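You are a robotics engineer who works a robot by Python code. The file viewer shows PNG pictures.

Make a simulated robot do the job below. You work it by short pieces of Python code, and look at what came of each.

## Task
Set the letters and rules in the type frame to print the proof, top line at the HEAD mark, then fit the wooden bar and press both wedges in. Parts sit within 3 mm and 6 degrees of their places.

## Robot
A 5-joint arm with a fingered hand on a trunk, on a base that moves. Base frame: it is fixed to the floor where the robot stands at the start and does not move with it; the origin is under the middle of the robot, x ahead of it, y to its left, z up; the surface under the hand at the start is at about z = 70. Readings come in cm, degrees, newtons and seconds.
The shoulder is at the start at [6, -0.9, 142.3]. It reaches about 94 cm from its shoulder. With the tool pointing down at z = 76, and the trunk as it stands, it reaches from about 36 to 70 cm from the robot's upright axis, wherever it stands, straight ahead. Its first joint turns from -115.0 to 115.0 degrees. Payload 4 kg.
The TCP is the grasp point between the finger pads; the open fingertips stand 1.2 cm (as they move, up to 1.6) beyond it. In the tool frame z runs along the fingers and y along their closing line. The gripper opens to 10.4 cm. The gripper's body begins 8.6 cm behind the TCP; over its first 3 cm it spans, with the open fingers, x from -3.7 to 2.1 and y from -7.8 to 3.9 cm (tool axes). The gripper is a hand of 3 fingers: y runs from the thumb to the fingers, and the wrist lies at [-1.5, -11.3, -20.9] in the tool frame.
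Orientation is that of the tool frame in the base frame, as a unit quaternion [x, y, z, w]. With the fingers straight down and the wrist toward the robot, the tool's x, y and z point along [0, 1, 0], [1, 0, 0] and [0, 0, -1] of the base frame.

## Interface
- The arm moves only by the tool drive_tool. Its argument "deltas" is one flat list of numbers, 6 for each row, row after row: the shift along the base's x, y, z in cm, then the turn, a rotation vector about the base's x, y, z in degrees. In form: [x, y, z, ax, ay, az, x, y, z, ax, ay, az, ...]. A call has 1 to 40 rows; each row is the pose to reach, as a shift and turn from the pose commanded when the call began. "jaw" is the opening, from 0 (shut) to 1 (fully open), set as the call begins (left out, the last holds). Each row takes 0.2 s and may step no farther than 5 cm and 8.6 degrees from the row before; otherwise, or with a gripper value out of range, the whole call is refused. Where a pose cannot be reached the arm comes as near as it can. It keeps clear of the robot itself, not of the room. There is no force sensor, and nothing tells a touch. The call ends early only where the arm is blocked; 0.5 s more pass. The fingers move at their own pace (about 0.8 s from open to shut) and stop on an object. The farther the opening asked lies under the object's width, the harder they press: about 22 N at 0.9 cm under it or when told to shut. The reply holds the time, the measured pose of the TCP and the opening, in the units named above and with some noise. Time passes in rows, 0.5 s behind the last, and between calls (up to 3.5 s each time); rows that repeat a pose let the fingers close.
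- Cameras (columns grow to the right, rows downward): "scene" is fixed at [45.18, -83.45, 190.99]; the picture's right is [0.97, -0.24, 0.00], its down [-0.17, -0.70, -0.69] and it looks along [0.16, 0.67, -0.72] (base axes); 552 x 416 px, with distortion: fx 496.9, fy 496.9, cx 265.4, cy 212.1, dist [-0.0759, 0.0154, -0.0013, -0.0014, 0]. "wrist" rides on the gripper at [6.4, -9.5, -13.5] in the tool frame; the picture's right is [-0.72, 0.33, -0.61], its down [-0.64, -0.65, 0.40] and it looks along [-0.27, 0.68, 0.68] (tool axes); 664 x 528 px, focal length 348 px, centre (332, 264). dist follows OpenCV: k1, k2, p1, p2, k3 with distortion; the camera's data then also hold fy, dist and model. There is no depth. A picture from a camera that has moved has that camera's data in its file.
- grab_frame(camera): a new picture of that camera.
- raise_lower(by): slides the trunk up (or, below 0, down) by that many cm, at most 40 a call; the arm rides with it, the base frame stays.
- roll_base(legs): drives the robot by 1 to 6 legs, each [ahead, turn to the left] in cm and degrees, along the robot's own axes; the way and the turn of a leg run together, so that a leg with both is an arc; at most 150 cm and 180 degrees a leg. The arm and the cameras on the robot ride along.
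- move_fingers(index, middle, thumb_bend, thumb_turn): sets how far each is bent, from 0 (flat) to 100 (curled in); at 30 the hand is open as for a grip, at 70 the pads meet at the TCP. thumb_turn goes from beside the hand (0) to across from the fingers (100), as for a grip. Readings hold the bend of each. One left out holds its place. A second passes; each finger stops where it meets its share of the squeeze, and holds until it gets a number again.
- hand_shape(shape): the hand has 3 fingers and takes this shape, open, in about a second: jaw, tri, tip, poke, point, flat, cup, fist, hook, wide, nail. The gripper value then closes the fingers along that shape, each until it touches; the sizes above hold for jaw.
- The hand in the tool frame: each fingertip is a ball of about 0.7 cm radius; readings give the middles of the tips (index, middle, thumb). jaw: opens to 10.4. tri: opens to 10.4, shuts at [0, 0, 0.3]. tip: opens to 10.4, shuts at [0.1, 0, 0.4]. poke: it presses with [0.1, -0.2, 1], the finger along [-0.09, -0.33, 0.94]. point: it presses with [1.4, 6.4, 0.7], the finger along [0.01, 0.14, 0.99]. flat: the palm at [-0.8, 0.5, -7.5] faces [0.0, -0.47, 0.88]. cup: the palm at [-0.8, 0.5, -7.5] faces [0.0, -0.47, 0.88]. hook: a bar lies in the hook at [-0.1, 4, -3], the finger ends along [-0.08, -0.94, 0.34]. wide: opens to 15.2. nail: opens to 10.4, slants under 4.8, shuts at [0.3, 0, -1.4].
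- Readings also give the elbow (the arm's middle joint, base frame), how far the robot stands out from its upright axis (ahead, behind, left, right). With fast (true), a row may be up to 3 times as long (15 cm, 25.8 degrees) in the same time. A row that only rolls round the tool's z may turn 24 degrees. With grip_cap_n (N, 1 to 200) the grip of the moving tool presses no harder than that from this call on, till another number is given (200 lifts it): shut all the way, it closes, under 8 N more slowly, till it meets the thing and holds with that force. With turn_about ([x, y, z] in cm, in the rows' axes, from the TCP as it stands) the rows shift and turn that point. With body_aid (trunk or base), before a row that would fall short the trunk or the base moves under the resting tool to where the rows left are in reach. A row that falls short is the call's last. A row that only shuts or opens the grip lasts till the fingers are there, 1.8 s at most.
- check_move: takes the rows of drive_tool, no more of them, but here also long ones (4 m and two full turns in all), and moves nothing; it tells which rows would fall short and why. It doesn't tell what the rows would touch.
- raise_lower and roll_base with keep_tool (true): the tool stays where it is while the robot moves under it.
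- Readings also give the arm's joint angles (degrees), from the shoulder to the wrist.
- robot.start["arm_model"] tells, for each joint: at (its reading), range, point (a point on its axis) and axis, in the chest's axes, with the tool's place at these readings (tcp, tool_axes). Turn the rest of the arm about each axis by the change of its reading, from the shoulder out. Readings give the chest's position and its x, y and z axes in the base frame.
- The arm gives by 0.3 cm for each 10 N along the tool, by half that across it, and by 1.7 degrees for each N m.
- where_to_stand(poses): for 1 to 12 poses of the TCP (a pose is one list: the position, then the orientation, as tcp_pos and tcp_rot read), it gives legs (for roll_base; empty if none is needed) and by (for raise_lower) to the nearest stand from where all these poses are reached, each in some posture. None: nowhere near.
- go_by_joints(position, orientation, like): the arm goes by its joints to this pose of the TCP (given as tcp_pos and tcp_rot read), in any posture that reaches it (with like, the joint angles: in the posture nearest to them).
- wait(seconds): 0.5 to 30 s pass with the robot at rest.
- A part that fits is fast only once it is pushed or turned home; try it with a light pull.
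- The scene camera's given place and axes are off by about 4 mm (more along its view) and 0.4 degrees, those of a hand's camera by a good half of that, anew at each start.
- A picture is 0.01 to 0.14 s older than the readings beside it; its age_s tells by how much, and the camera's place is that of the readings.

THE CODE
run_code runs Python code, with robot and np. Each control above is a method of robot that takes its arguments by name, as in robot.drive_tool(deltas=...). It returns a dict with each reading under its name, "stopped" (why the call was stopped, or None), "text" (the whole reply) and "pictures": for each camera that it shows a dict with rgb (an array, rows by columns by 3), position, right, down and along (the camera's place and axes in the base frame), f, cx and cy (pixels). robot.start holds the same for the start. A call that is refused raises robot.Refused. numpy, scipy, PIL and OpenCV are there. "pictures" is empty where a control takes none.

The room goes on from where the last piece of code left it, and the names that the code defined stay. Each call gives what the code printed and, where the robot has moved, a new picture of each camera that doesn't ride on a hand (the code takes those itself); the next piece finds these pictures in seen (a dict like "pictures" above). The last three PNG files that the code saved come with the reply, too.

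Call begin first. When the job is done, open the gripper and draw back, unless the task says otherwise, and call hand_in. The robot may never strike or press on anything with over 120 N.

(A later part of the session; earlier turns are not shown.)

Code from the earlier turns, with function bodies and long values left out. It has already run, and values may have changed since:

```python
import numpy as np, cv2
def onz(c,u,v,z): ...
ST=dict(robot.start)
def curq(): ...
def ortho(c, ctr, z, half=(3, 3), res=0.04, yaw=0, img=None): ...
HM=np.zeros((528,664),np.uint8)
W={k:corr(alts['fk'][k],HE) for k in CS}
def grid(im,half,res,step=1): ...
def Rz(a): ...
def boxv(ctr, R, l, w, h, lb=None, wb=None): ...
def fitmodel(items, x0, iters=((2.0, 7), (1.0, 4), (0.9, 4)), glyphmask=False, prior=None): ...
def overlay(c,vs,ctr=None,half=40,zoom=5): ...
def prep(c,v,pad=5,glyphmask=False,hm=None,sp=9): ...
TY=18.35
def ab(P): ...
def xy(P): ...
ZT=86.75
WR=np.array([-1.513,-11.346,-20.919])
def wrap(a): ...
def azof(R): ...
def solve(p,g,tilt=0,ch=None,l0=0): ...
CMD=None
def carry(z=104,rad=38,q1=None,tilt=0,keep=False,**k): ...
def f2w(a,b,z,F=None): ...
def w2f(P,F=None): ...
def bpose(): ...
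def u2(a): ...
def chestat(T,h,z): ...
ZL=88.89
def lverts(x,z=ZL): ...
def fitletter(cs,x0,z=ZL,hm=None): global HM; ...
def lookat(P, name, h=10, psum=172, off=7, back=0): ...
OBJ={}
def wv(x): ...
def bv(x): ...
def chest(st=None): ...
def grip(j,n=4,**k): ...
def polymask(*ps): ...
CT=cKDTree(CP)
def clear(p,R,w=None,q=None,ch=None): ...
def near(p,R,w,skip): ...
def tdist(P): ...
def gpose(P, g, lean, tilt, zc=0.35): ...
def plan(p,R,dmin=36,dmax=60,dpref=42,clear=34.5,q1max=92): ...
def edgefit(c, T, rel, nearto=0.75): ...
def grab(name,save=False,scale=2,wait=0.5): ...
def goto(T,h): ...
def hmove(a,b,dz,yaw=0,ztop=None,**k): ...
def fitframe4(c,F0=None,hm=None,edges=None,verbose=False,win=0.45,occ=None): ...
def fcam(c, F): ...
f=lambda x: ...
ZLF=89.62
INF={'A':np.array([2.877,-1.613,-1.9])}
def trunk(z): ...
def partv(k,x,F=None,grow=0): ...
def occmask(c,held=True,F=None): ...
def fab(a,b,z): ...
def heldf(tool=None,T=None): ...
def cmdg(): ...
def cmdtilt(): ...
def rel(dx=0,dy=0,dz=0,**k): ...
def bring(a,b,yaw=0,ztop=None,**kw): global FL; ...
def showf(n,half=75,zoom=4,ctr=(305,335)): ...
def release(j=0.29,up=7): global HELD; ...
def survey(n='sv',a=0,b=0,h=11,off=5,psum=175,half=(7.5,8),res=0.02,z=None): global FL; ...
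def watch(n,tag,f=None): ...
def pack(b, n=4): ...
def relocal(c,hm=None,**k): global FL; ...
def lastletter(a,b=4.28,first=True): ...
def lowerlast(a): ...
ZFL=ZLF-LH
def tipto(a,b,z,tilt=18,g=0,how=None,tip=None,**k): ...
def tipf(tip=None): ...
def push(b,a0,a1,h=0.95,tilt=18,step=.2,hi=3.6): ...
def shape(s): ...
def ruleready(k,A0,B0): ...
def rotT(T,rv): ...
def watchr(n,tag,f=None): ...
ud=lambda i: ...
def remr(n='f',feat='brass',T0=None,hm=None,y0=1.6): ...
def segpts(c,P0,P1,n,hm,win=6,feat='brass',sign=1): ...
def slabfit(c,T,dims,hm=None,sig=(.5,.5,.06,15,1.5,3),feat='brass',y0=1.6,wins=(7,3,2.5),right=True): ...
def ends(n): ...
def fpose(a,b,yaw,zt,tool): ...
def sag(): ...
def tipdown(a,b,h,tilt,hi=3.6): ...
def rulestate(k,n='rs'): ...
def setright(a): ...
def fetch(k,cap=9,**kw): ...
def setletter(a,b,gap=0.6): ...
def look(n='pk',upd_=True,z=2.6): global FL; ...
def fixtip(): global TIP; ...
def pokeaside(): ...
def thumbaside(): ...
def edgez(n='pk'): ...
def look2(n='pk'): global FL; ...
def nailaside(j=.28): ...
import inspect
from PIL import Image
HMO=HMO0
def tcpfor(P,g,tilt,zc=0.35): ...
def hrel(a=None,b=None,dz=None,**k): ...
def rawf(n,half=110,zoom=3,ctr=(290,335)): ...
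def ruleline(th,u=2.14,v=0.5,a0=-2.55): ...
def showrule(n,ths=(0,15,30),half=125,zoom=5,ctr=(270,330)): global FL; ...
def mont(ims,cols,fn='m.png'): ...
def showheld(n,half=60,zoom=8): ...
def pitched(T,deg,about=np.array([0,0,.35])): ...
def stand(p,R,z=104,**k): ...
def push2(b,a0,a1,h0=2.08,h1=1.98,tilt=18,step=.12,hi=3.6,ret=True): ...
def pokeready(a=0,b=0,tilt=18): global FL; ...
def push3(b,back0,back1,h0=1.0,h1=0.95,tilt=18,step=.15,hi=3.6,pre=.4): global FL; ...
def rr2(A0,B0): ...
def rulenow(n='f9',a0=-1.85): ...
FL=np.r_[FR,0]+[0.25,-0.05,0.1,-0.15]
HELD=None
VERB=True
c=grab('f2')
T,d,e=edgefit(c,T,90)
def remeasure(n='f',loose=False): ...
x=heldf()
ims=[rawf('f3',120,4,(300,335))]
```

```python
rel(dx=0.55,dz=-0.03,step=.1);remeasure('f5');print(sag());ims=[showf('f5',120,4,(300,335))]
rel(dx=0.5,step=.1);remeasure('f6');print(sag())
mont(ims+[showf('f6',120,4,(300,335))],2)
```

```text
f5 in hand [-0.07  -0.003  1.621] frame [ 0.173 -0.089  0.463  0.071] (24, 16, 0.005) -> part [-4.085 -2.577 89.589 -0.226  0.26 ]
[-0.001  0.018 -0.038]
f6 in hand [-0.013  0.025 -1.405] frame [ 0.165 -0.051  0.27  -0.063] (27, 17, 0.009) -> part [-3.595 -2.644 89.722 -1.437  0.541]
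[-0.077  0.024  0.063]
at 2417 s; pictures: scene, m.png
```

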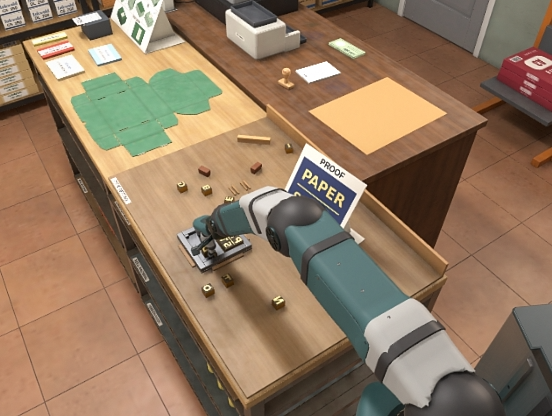

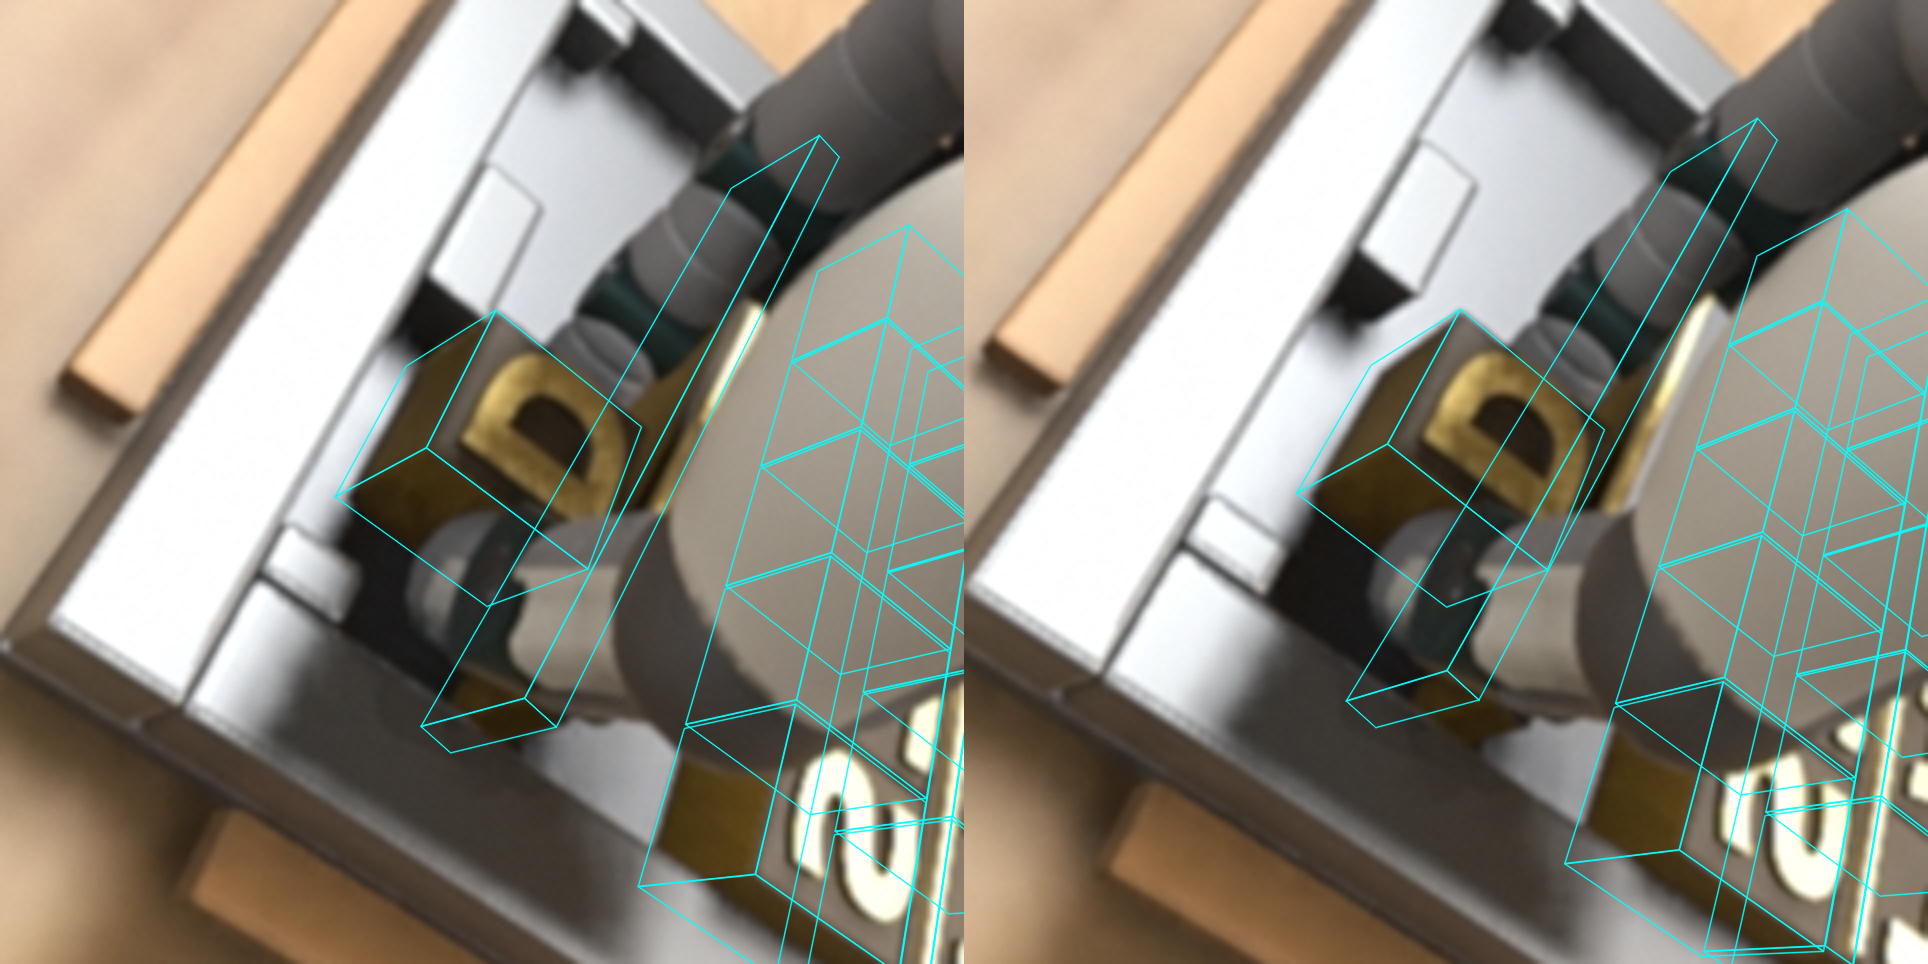

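```python
rel(dx=0.15,dz=-0.06,step=.08);rel(dx=-0.2,step=.1);rel(dy=2.4,step=.25);remeasure('f5');print(sag())
ims=[showf('f5',120,4,(300,335))]
hrel(-2.6,None,-0.02,step=.1);remeasure('f6');print(sag())
INF['R2']=np.array([-1.0,0,0.])
mont(ims+[showf('f6',120,4,(300,335))],2)
```

```text
f5 in hand [ 0.054 -0.063 -0.429] frame [ 0.239  0.009  0.329 -0.018] (26, 10, 0.005) -> part [-3.645 -0.247 89.618 -1.925  0.459]
[-0.067 -0.011  0.075]
f6 in hand [0.014 0.007 0.006] frame [ 0.251 -0.127  0.301 -0.018] (26, 14, 0.009) -> part [-2.622 -0.104 89.596 -1.891  1.028]
[-0.139  0.131  0.097]
at 2425 s; pictures: scene, m.png
```

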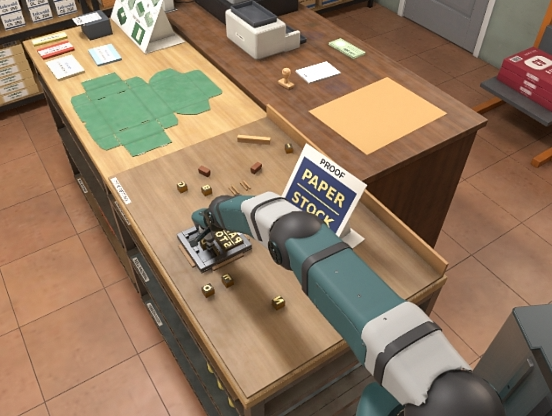

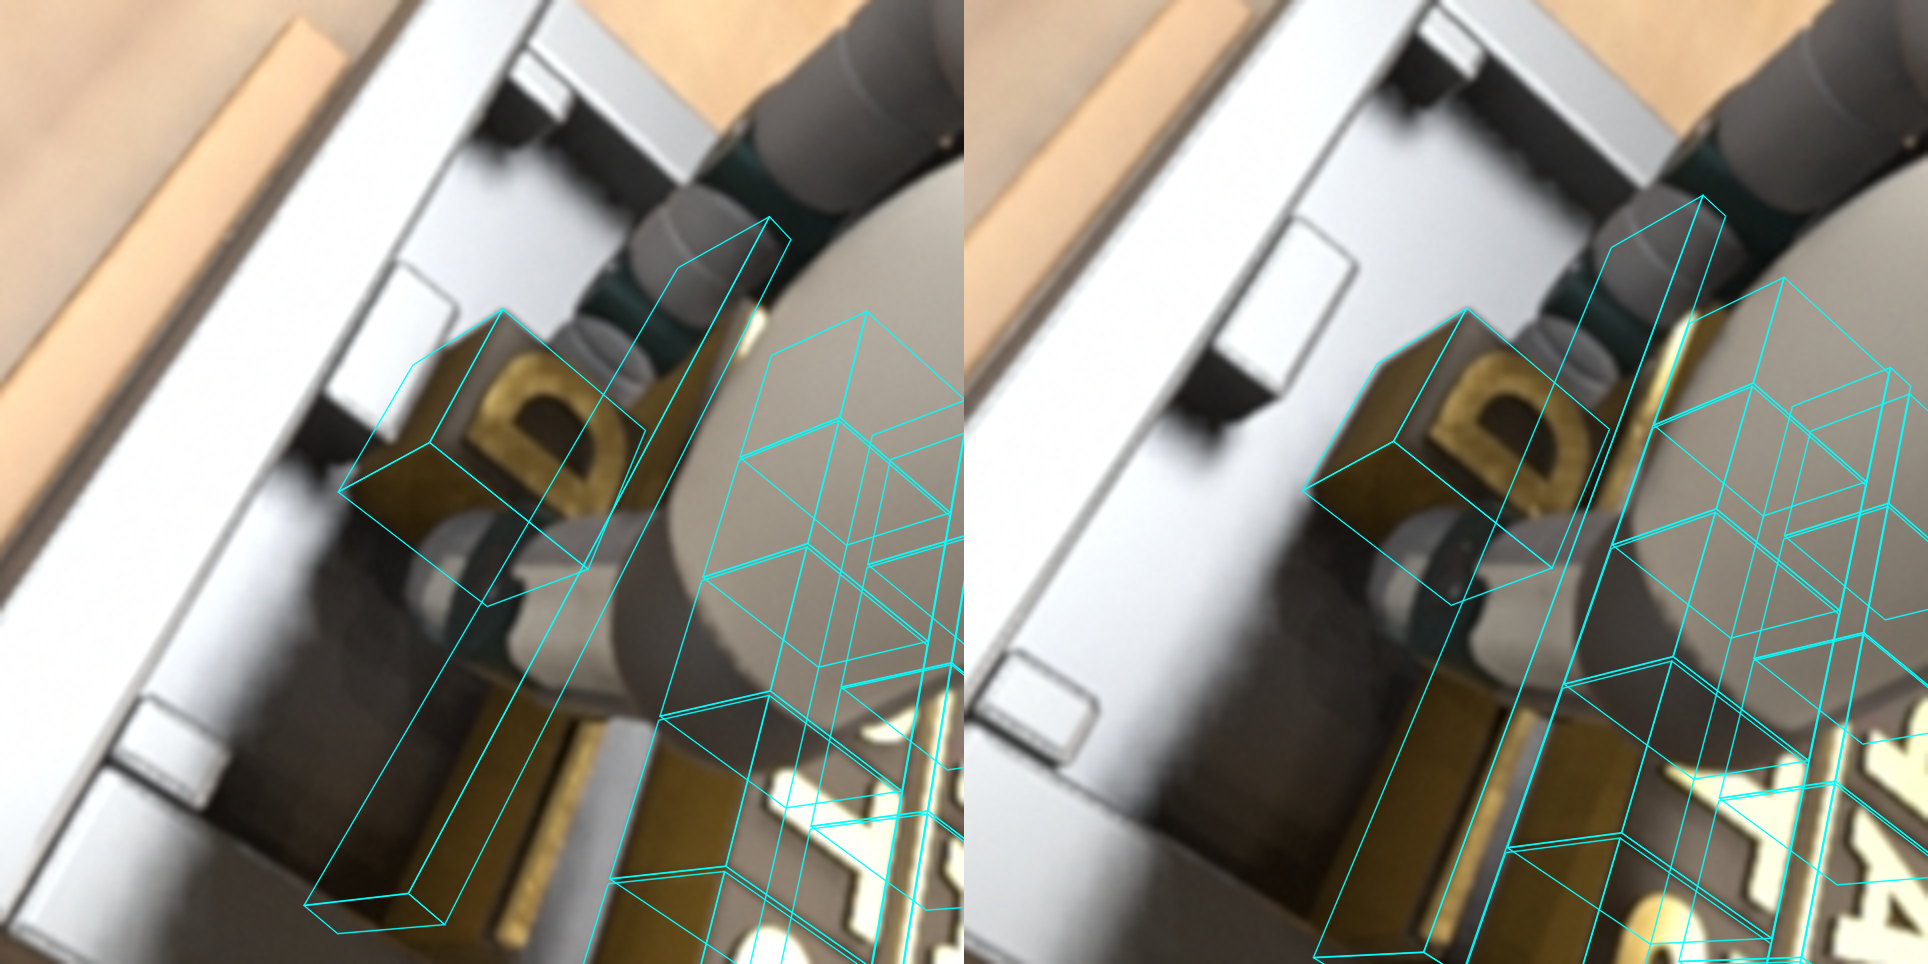

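```python
hrel(-1.35,None,-0.02,step=.1);remeasure('f5');print(sag());INF['R2']=np.array([0.32,0,0.]);ims=[showf('f5',120,4,(300,335))]
rel(dx=0.3,step=.08,hold=2);remeasure('f6');print(sag())
mont(ims+[showf('f6',120,4,(300,335))],2)
```

```text
f5 in hand [ 0.014 -0.069  1.668] frame [ 0.25  -0.1    0.185 -0.043] (26, 20, 0.011) -> part [-1.284 -0.128 89.622 -0.106  1.72 ]
[-0.033  0.095  0.093]
f6 in hand [-0.003  0.055  0.226] frame [ 0.401 -0.1   -0.07   0.053] (32, 22, 0.016) -> part [-1.191 -0.137 89.524  0.375  1.883]
[-0.175  0.101  0.085]
at 2430 s; pictures: scene, m.png
```

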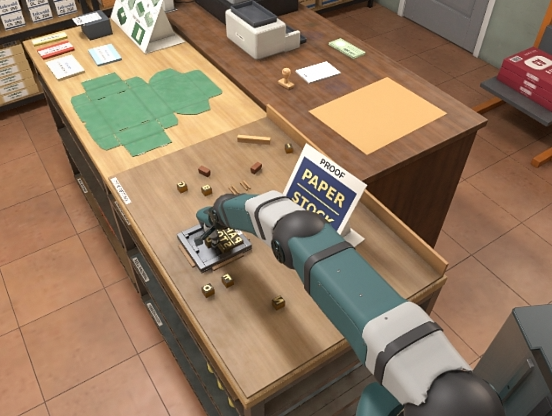

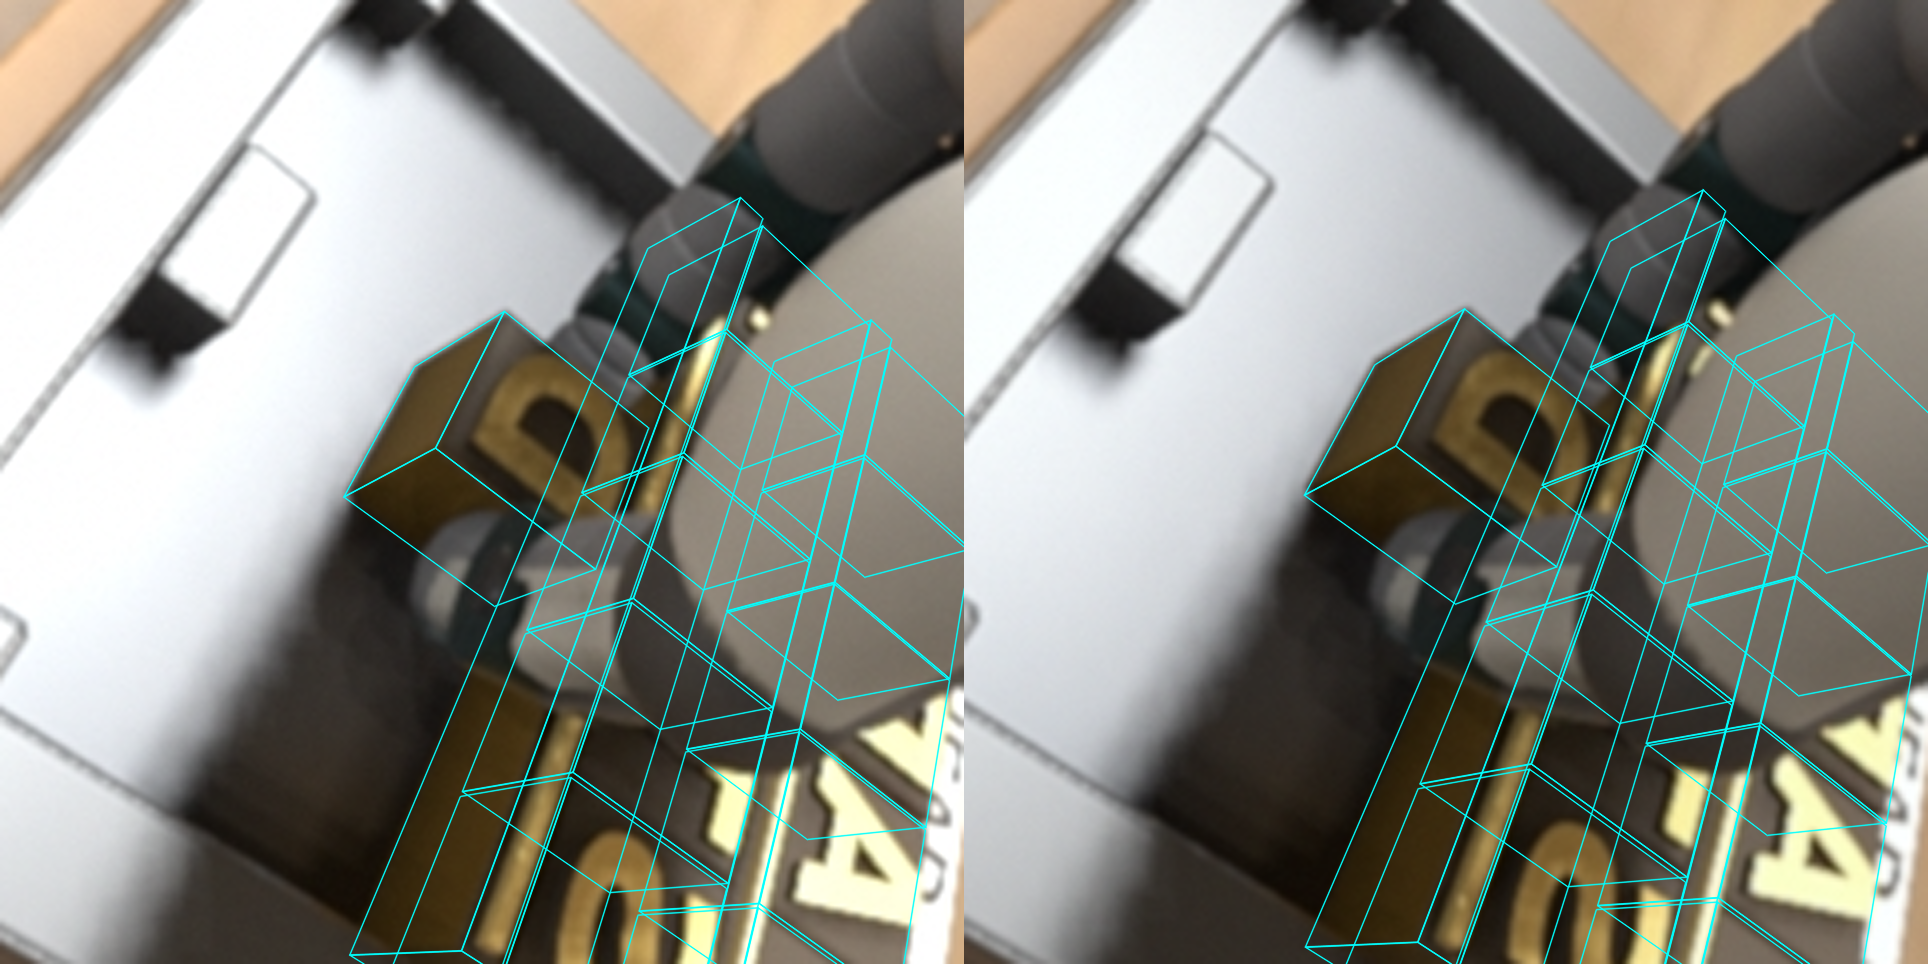

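```python
rel(dx=-0.5,dz=0.06,step=.1);hrel(-3.1,0.8,0.02,step=.2);remeasure('f5');x=heldf();hrel(-3.1,0.8,0.0,step=.1);remeasure('f6')
im=release(.29);grip(.7,n=4,grip_cap_n=200)
c=grab('sv2');print(relocal(c,hm=HMO))
im2=grid(ortho(c,f2w(0,0,0,FL),ZLF+FL[3],(7.5,8),.02,TY+FL[2]).copy(),(7.5,8),.02)
mont([im,im2],2);print(INF['D'])
```

```text
f5 in hand [-0.022  0.034 -0.981] frame [ 0.104 -0.043  0.076 -0.002] (26, 13, 0.006) -> part [-2.831  0.726 89.699 -0.752  0.819]
f6 in hand [ 0.018 -0.046 -1.135] frame [ 0.241 -0.06   0.21   0.025] (26, 12, 0.003) -> part [-3.187  0.842 89.594 -2.022  0.672]
(array([ 0.12 , -0.179,  0.221, -0.028]), (32, 29, 0.014))
[-3.187  0.842 -2.022]
at 2443 s; pictures: scene, m.png
```

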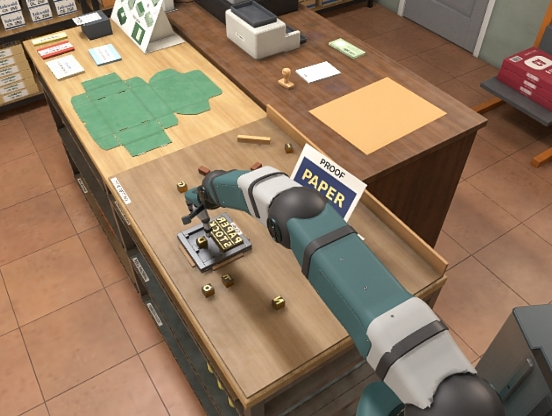

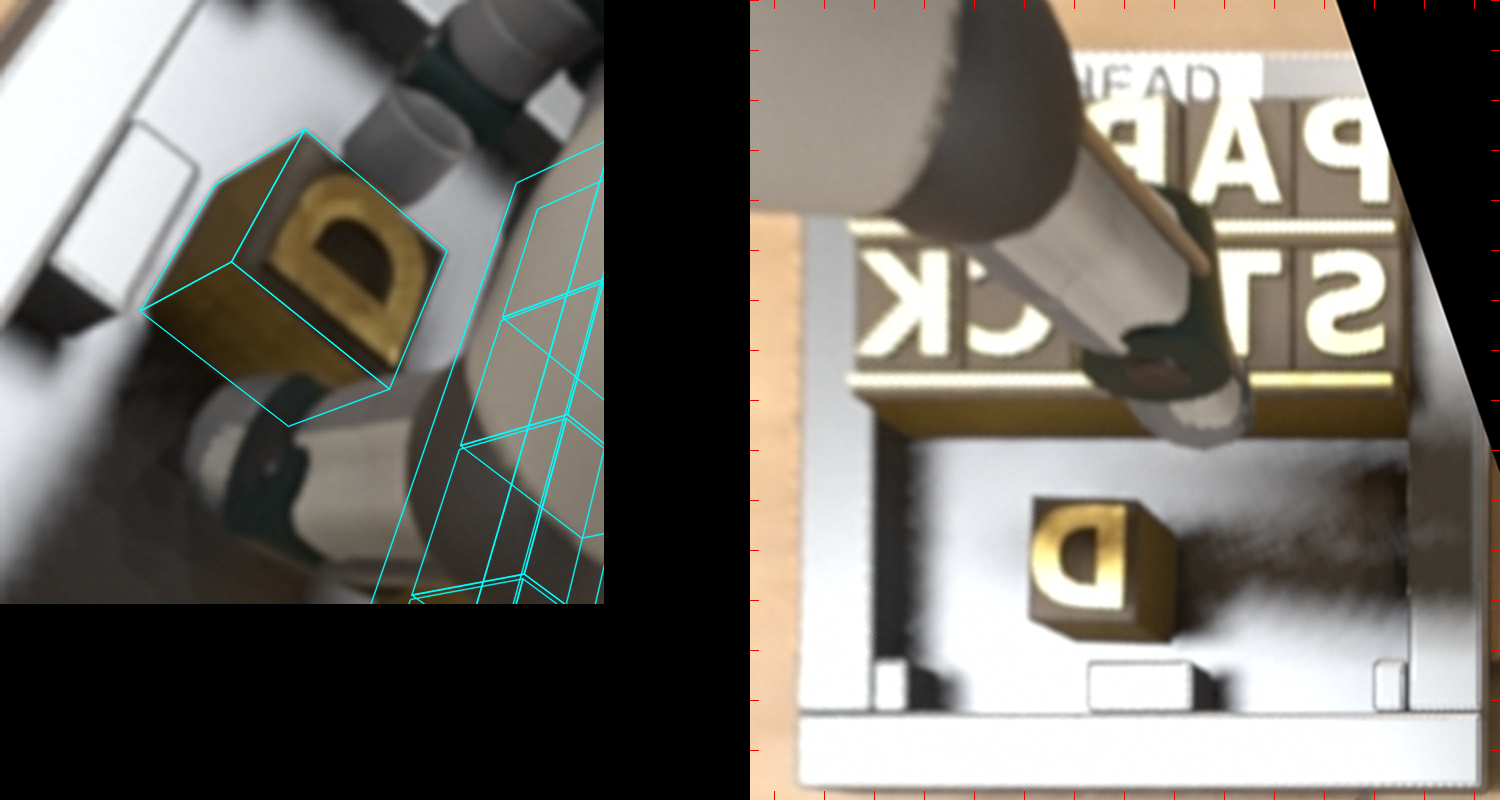

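```python
def search(x,z,rels,leans,tilts,trunks,w,skip,dmax=72,show=8,elmin=22):
    out=[]
    for r_ in rels:
        g=wrap(x[2]+r_)
        for ln in leans:
            for tl in tilts:
                p,R=gpose([x[0],x[1],z],g,ln,tl);pl=plan(p,R,dmax=dmax,dpref=36)
                if not pl:continue
                for tz in trunks:
                    ch=chestat(pl[1],pl[2],tz);q,l,e=solve(p,g,tl,ch,l0=ln)
                    if e>.02 or q[2]<elmin:continue
                    cl=clear(p,R,w,q,ch);nr=near(p,R,w,skip)
                    if min(cl.values())<1.2 or (nr and min(nr.values())<.5):continue
                    out.append((abs(ln)+abs(tl)*1.2+abs(tz-132)*.3+max(0,40-q[2])*.5,r_,round(g,1),ln,tl,tz,'az %.0f'%azof(R),np.round(pl[1]),pl[2],pl[3],np.round(q),cl,nr))
    for o in sorted(out,key=lambda o:o[0])[:show]:print(*o[1:])
import functools
_b=bpose
print('I');search(OBJ['I'],ZL-1,(-90,),(0,8,14,20),(0,8,15),(132,122,114),3.6,'I')
print('X');search(OBJ['X'],ZL-1,(0,),(-10,-15,-20,-26),(0,8,15),(132,122,114),3.9,'X')
print('E');search(OBJ['E1'],ZL-1,(0,),(0,5,10,15),(0,),(132,122),3.9,'E1')
```

```text
I
X
0 16.2 -26 8 114 az -7 [ 2. -4.] 80.0 68.5 [ 88.  81.  30.  18. -35.] {'card': 1.73, 'lip': 6.27} {}
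E
0 -46.7 5 0 132 az -40 [ 1. 41.] 50.0 62.5 [90. 86. 47.  9.  8.] {'card': 10.36, 'lip': 29.21} {}
0 -46.7 5 0 122 az -40 [ 1. 41.] 50.0 62.5 [90. 71. 60. 12.  8.] {'card': 10.36, 'lip': 29.21} {}
0 -46.7 10 0 132 az -34 [ 1. 30.] 55.0 56.5 [89. 77. 70. -5. 16.] {'card': 10.24, 'lip': 29.51} {}
0 -46.7 10 0 122 az -34 [ 1. 30.] 55.0 56.5 [89. 63. 80. -1. 16.] {'card': 10.24, 'lip': 29.51} {}
0 -46.7 15 0 132 az -28 [ 2. 21.] 60.0 52.0 [ 88.  73.  82. -14.  24.] {'card': 10.12, 'lip': 29.75} {}
0 -46.7 15 0 122 az -28 [ 2. 21.] 60.0 52.0 [88. 58. 91. -9. 24.] {'card': 10.12, 'lip': 29.75} {}
at 2443 s; pictures: none, as the robot has not moved
```

```python
def bestbase(p,R,clr=33.5,dmin=40):
    w=ab(p+R@WR)[:2];az=azof(R);best=None
    for d in np.arange(dmin,76,.5):
        for h in (az,az*.5,0.):
            T=w-d*u2(az)-6*u2(h)
            if tdist(T)>=clr and T[1]<75 and T[1]>-112:return T,h,d
def search(x,z,rels,leans,tilts,trunks,w,skip,show=8,elmin=25):
    out=[]
    for r_ in rels:
        g=wrap(x[2]+r_)
        for ln in leans:
            for tl in tilts:
                p,R=gpose([x[0],x[1],z],g,ln,tl);pl=bestbase(p,R)
                if not pl:continue
                for tz in trunks:
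                    ch=chestat(pl[0],pl[1],tz);q,l,e=solve(p,g,tl,ch,l0=ln)
                    if e>.02 or q[2]<elmin:continue
                    cl=clear(p,R,w,q,ch);nr=near(p,R,w,skip)
                    if min(cl.values())<1.2 or (nr and min(nr.values())<.5):continue
                    out.append((abs(ln)+abs(tl)*1.2+abs(tz-132)*.3+max(0,45-q[2])*.5+max(0,3-min(cl.values()))*5,r_,round(g,1),ln,tl,tz,'az %.0f'%azof(R),np.round(pl[0]),round(pl[1]),pl[2],np.round(q),cl,nr))
    for o in sorted(out,key=lambda o:o[0])[:show]:print(*o[1:])
print('I');search(OBJ['I'],ZL-1,(-90,),(0,8,14,20),(0,8,15,20),(132,122,114),3.6,'I')
print('X');search(OBJ['X'],ZL-1,(0,),(-10,-15,-20,-26,-32),(0,8,15),(132,122,114),3.9,'X')
```

```text
I
X
0 16.2 -20 0 122 az -8 [3. 3.] -8 66.0 [  0.  80.  43.  16. -31.] {'card': 1.35, 'lip': 5.58} {}
0 16.2 -26 0 114 az -14 [ 3. 12.] -7 66.5 [  7.  72.  46.  18. -39.] {'card': 2.77, 'lip': 5.71} {}
0 16.2 -26 0 122 az -14 [ 3. 12.] -7 66.5 [  7.  83.  38.  15. -39.] {'card': 2.77, 'lip': 5.71} {}
0 16.2 -20 0 114 az -8 [3. 3.] -8 66.0 [  0.  70.  49.  20. -31.] {'card': 1.35, 'lip': 5.58} {}
0 16.2 -32 0 114 az -19 [ 3. 19.] 0 67.5 [ 19.  76.  39.  17. -46.] {'card': 4.2, 'lip': 5.83} {}
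0 16.2 -32 0 122 az -19 [ 3. 19.] 0 67.5 [ 19.  89.  27.  16. -46.] {'card': 4.2, 'lip': 5.83} {}
0 16.2 -26 8 132 az -7 [3. 2.] -7 62.5 [  0.  92.  41.  -3. -35.] {'card': 1.73, 'lip': 6.27} {}
0 16.2 -32 8 122 az -12 [3. 9.] -12 63.0 [  0.  77.  54.  -5. -41.] {'card': 3.1, 'lip': 6.33} {}
at 2443 s; pictures: none, as the robot has not moved
```

```python
x=OBJ['I']
for r_,ln,tl in[(-90,0,0),(-90,14,0),(-90,14,10),(-90,14,15),(-90,10,20),(-90,10,25),(-90,0,25),(0,-40,0),(0,-50,0),(0,-50,15)]:
    g=wrap(x[2]+r_);p,R=gpose([x[0],x[1],ZL-1],g,ln,tl);pl=bestbase(p,R)
    if not pl:print(r_,ln,tl,'no base',clear(p,R,3.4));continue
    for tz in(122,110):
        ch=chestat(pl[0],pl[1],tz);q,l,e=solve(p,g,tl,ch,l0=ln);print(r_,ln,tl,tz,'az %.0f'%azof(R),np.round(pl[0]),pl[2],np.round(q),round(e,2),clear(p,R,3.4,q,ch),near(p,R,3.4,'I'))
```

```text
-90 0 0 no base {'card': 18.87, 'lip': -0.74}
-90 14 0 122 az -2 [2. 9.] 71.0 [ 0. 97. 12. 25. 25.] 1.24 {'card': 14.13, 'lip': -0.34} {}
-90 14 0 110 az -2 [2. 9.] 71.0 [ 0. 86. 12. 40. 24.] 0.52 {'card': 14.13, 'lip': -0.34} {}
-90 14 10 122 az -7 [ 3. 18.] 68.0 [ 0. 97. 12. 22. 19.] 0.04 {'card': 16.25, 'lip': 0.51} {}
-90 14 10 110 az -7 [ 3. 18.] 68.0 [ 0. 74. 37. 20. 19.] 0.0 {'card': 16.25, 'lip': 0.51} {}
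-90 14 15 122 az -9 [ 3. 21.] 67.0 [ 0. 91. 27.  9. 18.] 0.0 {'card': 17.34, 'lip': 0.78} {}
-90 14 15 110 az -9 [ 3. 21.] 67.0 [ 0. 72. 44. 11. 18.] 0.0 {'card': 17.34, 'lip': 0.78} {}
-90 10 20 122 az -13 [ 3. 27.] 67.0 [ 7. 94. 23.  6. 12.] 0.0 {'card': 19.35, 'lip': 0.96} {}
-90 10 20 110 az -13 [ 3. 27.] 67.0 [ 7. 74. 43.  6. 12.] 0.0 {'card': 19.35, 'lip': 0.96} {}
-90 10 25 122 az -14 [ 3. 29.] 66.0 [14. 92. 30. -4. 11.] 0.0 {'card': 20.29, 'lip': 1.07} {}
-90 10 25 110 az -14 [ 3. 29.] 66.0 [14. 73. 48. -3. 11.] 0.0 {'card': 20.29, 'lip': 1.07} {}
-90 0 25 122 az -20 [ 3. 39.] 69.0 [ 10. 101.  12.  -0.   1.] 1.57 {'card': 22.03, 'lip': 1.01} {}
-90 0 25 110 az -20 [ 3. 39.] 69.0 [10. 84. 24. 10. -0.] 0.0 {'card': 22.03, 'lip': 1.01} {}
0 -40 0 no base {'card': 10.58, 'lip': 2.26}
0 -50 0 122 az 25 [  3. -26.] 72.0 [-25. 104.  12. -10. -74.] 3.49 {'card': 10.79, 'lip': 2.26} {'W2': 1.21}
0 -50 0 110 az 25 [  3. -26.] 72.0 [-25.  94.  12.   3. -72.] 0.94 {'card': 10.68, 'lip': 2.26} {'W2': 1.21}
0 -50 15 no base {'card': 6.33, 'lip': 2.73}
at 2443 s; pictures: none, as the robot has not moved
```

```python
VERB=False
carry(116,47,keep=True);carry(116,47,q1=0)
goto([2.6,12],0);carry(104,47);trunk(120);print(bpose(),chest()[0])
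grip(1,n=4)
lookat([83,13],'L1',h=12,off=6,back=3,psum=140)
c=W['L1'];print(ab(c['position']),curq())
Image.fromarray(c['rgb']).resize((1328,1056),Image.LANCZOS).save('a.png')
```

```text
trunk 120.05000000000001 [-2.67, 12.76, 120.13] None
[ 1.552 12.887 -2.353] [ -2.585  12.72  120.05 ]
[ 70.562  13.977 111.764] [ 3.3 53.7 72.9 13.5  0.1]
at 2492 s; pictures: scene, a.png
```

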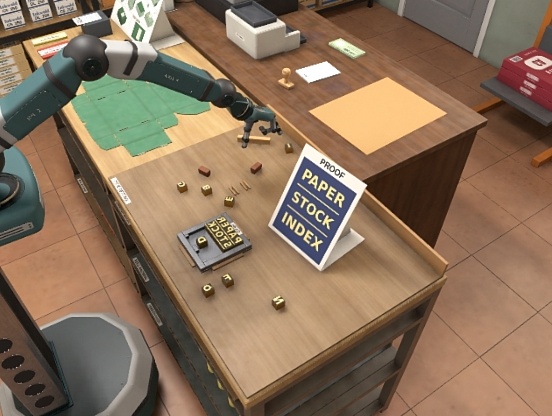

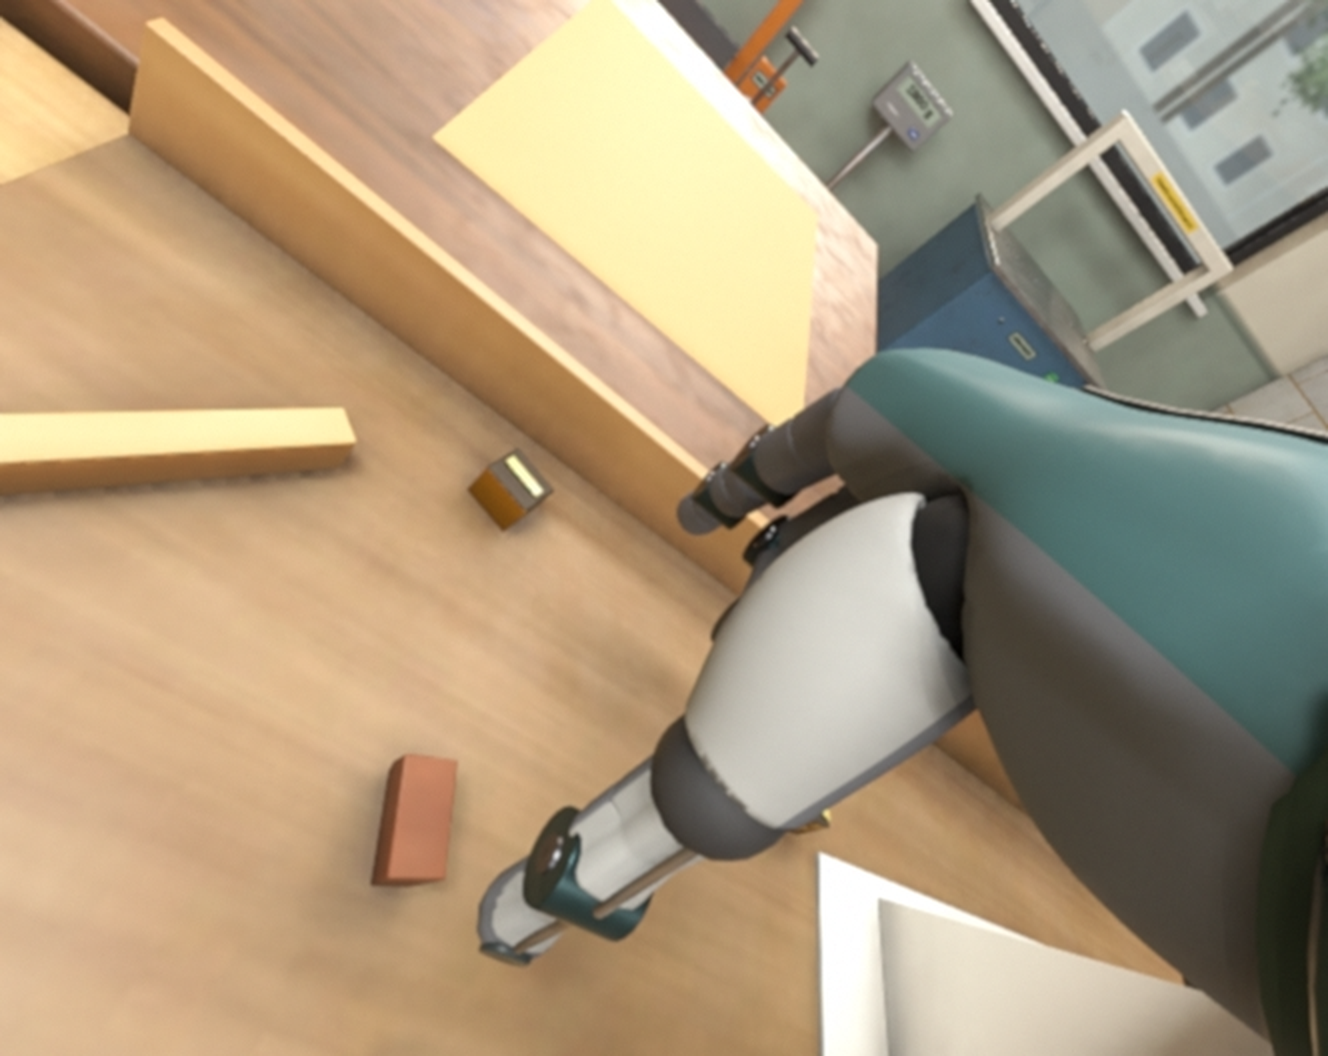

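```python
lookat([85.3,20],'L2',h=7,off=6,back=4,psum=145);print(ab(W['L2']['position']))
lookat([85.3,27],'L3',h=7,off=4,back=5,psum=145);print(ab(W['L3']['position']))
lookat([77.9,7.3],'L4',h=6,off=5,back=0,psum=150);print(ab(W['L4']['position']))
lookat([86.3,-2],'L5',h=9,off=0,back=3,psum=140);print(ab(W['L5']['position']))
mont([cv2.resize(W[n]['rgb'],None,fx=1.45,fy=1.45,interpolation=cv2.INTER_CUBIC) for n in('L2','L3','L4','L5')],2)
```

```text
[ 72.988  19.732 107.595]
[ 71.574  27.184 107.595]
[ 70.942   9.544 107.321]
[ 74.669   6.494 108.764]
at 2504 s; pictures: scene, m.png
```

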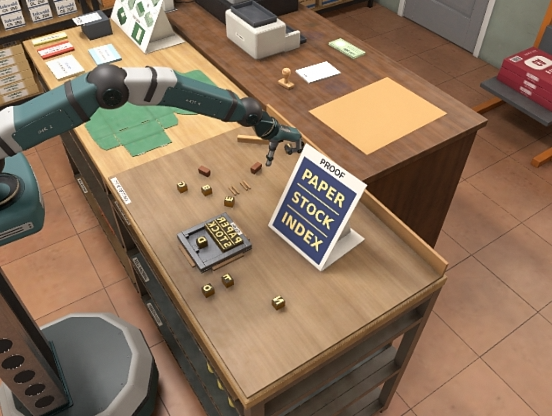

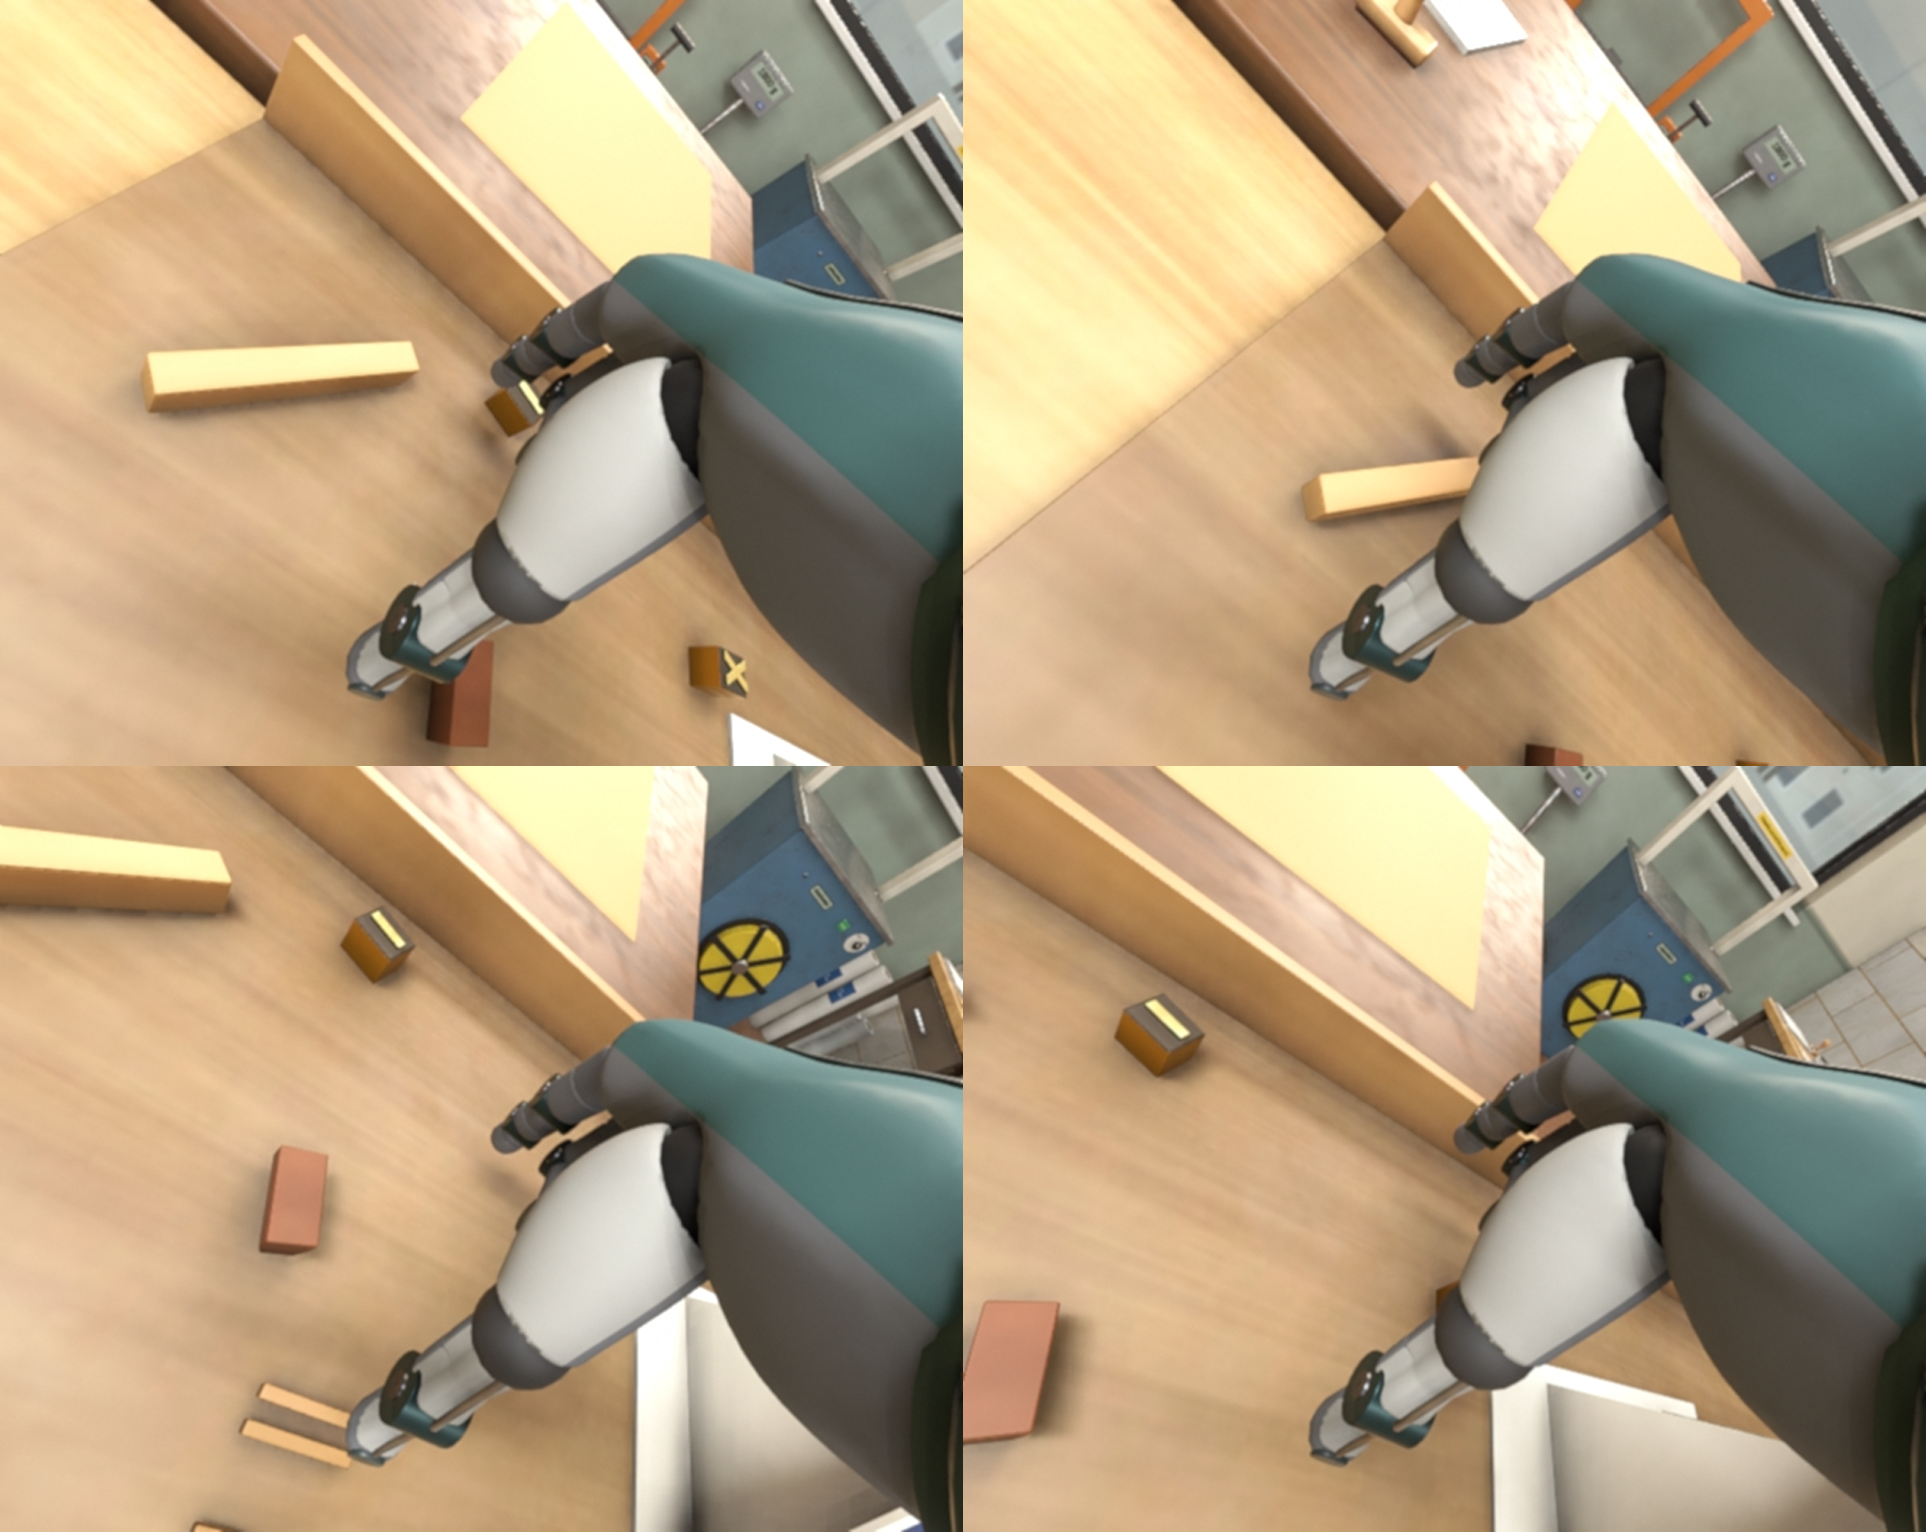

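```python
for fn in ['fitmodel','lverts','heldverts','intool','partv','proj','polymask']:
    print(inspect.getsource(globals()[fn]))
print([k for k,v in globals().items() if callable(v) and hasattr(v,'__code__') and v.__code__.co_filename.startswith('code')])
print(CT.data.min(0),CT.data.max(0))
```

```text
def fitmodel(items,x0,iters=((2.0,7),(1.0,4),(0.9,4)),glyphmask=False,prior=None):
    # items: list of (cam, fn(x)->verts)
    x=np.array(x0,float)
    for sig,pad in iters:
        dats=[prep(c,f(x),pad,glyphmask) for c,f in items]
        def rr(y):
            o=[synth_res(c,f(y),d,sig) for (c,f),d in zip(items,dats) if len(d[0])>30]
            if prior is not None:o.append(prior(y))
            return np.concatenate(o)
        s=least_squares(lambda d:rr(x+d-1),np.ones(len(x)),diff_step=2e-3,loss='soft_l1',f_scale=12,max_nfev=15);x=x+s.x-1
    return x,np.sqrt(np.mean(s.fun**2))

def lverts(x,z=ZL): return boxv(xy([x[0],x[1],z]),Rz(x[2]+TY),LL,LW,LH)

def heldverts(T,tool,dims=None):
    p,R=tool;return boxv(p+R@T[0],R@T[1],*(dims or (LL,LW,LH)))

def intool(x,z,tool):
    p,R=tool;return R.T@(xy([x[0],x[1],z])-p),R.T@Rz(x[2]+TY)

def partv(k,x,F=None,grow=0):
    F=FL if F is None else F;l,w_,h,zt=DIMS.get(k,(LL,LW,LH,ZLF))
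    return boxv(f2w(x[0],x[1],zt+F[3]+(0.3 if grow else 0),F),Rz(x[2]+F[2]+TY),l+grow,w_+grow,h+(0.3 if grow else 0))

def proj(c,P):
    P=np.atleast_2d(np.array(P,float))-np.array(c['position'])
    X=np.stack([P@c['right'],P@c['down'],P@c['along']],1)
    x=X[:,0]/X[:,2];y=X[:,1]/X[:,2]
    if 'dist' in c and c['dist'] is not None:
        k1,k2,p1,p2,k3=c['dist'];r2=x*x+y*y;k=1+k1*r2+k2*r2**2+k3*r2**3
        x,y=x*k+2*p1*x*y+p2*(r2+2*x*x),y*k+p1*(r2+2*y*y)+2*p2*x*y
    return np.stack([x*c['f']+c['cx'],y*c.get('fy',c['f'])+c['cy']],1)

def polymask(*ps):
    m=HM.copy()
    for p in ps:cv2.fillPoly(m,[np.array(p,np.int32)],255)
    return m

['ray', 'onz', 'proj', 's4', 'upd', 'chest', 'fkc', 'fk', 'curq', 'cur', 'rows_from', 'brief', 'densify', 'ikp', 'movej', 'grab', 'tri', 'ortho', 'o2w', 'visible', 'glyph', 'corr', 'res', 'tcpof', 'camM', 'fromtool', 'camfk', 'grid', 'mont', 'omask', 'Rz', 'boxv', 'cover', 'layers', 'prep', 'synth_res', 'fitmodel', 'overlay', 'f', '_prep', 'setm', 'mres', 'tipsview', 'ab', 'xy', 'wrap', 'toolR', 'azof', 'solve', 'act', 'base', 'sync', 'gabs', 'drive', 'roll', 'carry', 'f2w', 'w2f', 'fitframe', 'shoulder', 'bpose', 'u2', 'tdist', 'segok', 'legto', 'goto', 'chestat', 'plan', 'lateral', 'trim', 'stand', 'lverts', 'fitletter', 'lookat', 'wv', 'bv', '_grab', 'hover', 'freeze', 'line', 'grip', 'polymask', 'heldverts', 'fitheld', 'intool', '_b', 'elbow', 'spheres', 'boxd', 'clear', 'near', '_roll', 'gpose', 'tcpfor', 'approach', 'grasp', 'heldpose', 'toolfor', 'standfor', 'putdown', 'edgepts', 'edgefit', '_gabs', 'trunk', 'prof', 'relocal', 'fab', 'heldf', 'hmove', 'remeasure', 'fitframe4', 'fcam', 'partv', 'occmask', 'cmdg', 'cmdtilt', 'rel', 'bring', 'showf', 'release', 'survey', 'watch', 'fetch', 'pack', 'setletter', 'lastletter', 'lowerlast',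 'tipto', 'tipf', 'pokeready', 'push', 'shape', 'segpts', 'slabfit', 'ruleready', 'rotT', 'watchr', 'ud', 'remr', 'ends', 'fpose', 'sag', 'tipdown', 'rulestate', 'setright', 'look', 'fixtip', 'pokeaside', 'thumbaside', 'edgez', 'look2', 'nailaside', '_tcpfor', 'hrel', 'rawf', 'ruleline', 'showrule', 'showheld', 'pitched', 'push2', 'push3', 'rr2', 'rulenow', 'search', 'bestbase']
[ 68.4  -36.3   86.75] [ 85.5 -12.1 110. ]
at 2504 s; pictures: none, as the robot has not moved
```

```python
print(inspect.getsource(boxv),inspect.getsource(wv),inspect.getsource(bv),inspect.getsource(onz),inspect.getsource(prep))
HMOPEN=polymask([(235,440),(330,370),(352,285),(335,255),(430,175),(663,200),(663,527),(560,470),(480,360),(330,470),(245,490)])
def withmask(m,f):
    global HM
    old=HM;HM=m
    try:return f()
    finally:HM=old
barv=lambda x:boxv(xy([x[0],x[1],ZT+x[5]]),Rz(x[2]*10+TY),x[3],x[4],x[5])
xb,e=withmask(HMOPEN,lambda:fitmodel([(W[n],barv) for n in('L1','L2','L3','L4')],[85.34,20.04,-4.126,10.9,1.7,1.7],iters=((2.5,9),(1.4,6),(1,4),(.9,4))));print('bar',xb,e)
yi,e=fitletter([W[n] for n in('L1','L4','L5')],OBJ['I'],hm=HMOPEN);print('I',yi,e)
yx,e=fitletter([W['L2']],OBJ['X'],hm=HMOPEN);print('X',yx,e)
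print('foot corner',ab(onz(W['L2'],(731/1.45,713/1.45),ZT+.2)),ab(onz(W['L1'],(820/2,853/2),ZT+.2)))
mont([overlay(W['L2'],[barv(xb)],None,110,4),overlay(W['L3'],[barv(xb)],(270,335),55,8),overlay(W['L4'],[lverts(yi)],None,55,8),overlay(W['L2'],[lverts(yx)],None,55,8)],2)
```

```text
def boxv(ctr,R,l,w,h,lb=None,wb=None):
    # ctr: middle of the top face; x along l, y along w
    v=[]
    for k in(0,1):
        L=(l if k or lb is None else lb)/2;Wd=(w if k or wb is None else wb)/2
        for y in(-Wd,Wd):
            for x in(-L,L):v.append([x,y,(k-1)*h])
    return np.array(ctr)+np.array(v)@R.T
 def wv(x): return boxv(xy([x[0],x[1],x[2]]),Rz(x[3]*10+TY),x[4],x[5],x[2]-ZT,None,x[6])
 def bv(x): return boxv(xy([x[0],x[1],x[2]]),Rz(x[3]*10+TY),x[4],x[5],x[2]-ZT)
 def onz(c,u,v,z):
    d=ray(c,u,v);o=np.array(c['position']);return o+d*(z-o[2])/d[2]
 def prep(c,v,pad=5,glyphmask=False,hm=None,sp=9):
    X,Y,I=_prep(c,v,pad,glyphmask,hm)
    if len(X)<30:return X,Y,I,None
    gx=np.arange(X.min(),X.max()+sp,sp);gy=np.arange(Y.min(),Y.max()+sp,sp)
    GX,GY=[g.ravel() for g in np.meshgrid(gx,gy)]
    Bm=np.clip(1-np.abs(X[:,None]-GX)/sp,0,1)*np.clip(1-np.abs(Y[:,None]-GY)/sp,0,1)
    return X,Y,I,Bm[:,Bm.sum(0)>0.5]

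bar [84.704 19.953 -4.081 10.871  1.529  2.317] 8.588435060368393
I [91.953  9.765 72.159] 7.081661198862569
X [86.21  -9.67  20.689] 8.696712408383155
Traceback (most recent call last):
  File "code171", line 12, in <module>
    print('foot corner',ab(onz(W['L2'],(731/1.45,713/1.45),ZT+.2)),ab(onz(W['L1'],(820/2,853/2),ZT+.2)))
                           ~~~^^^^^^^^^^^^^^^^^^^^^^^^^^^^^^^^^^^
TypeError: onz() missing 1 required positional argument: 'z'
at 2504 s; pictures: none, as the robot has not moved
```

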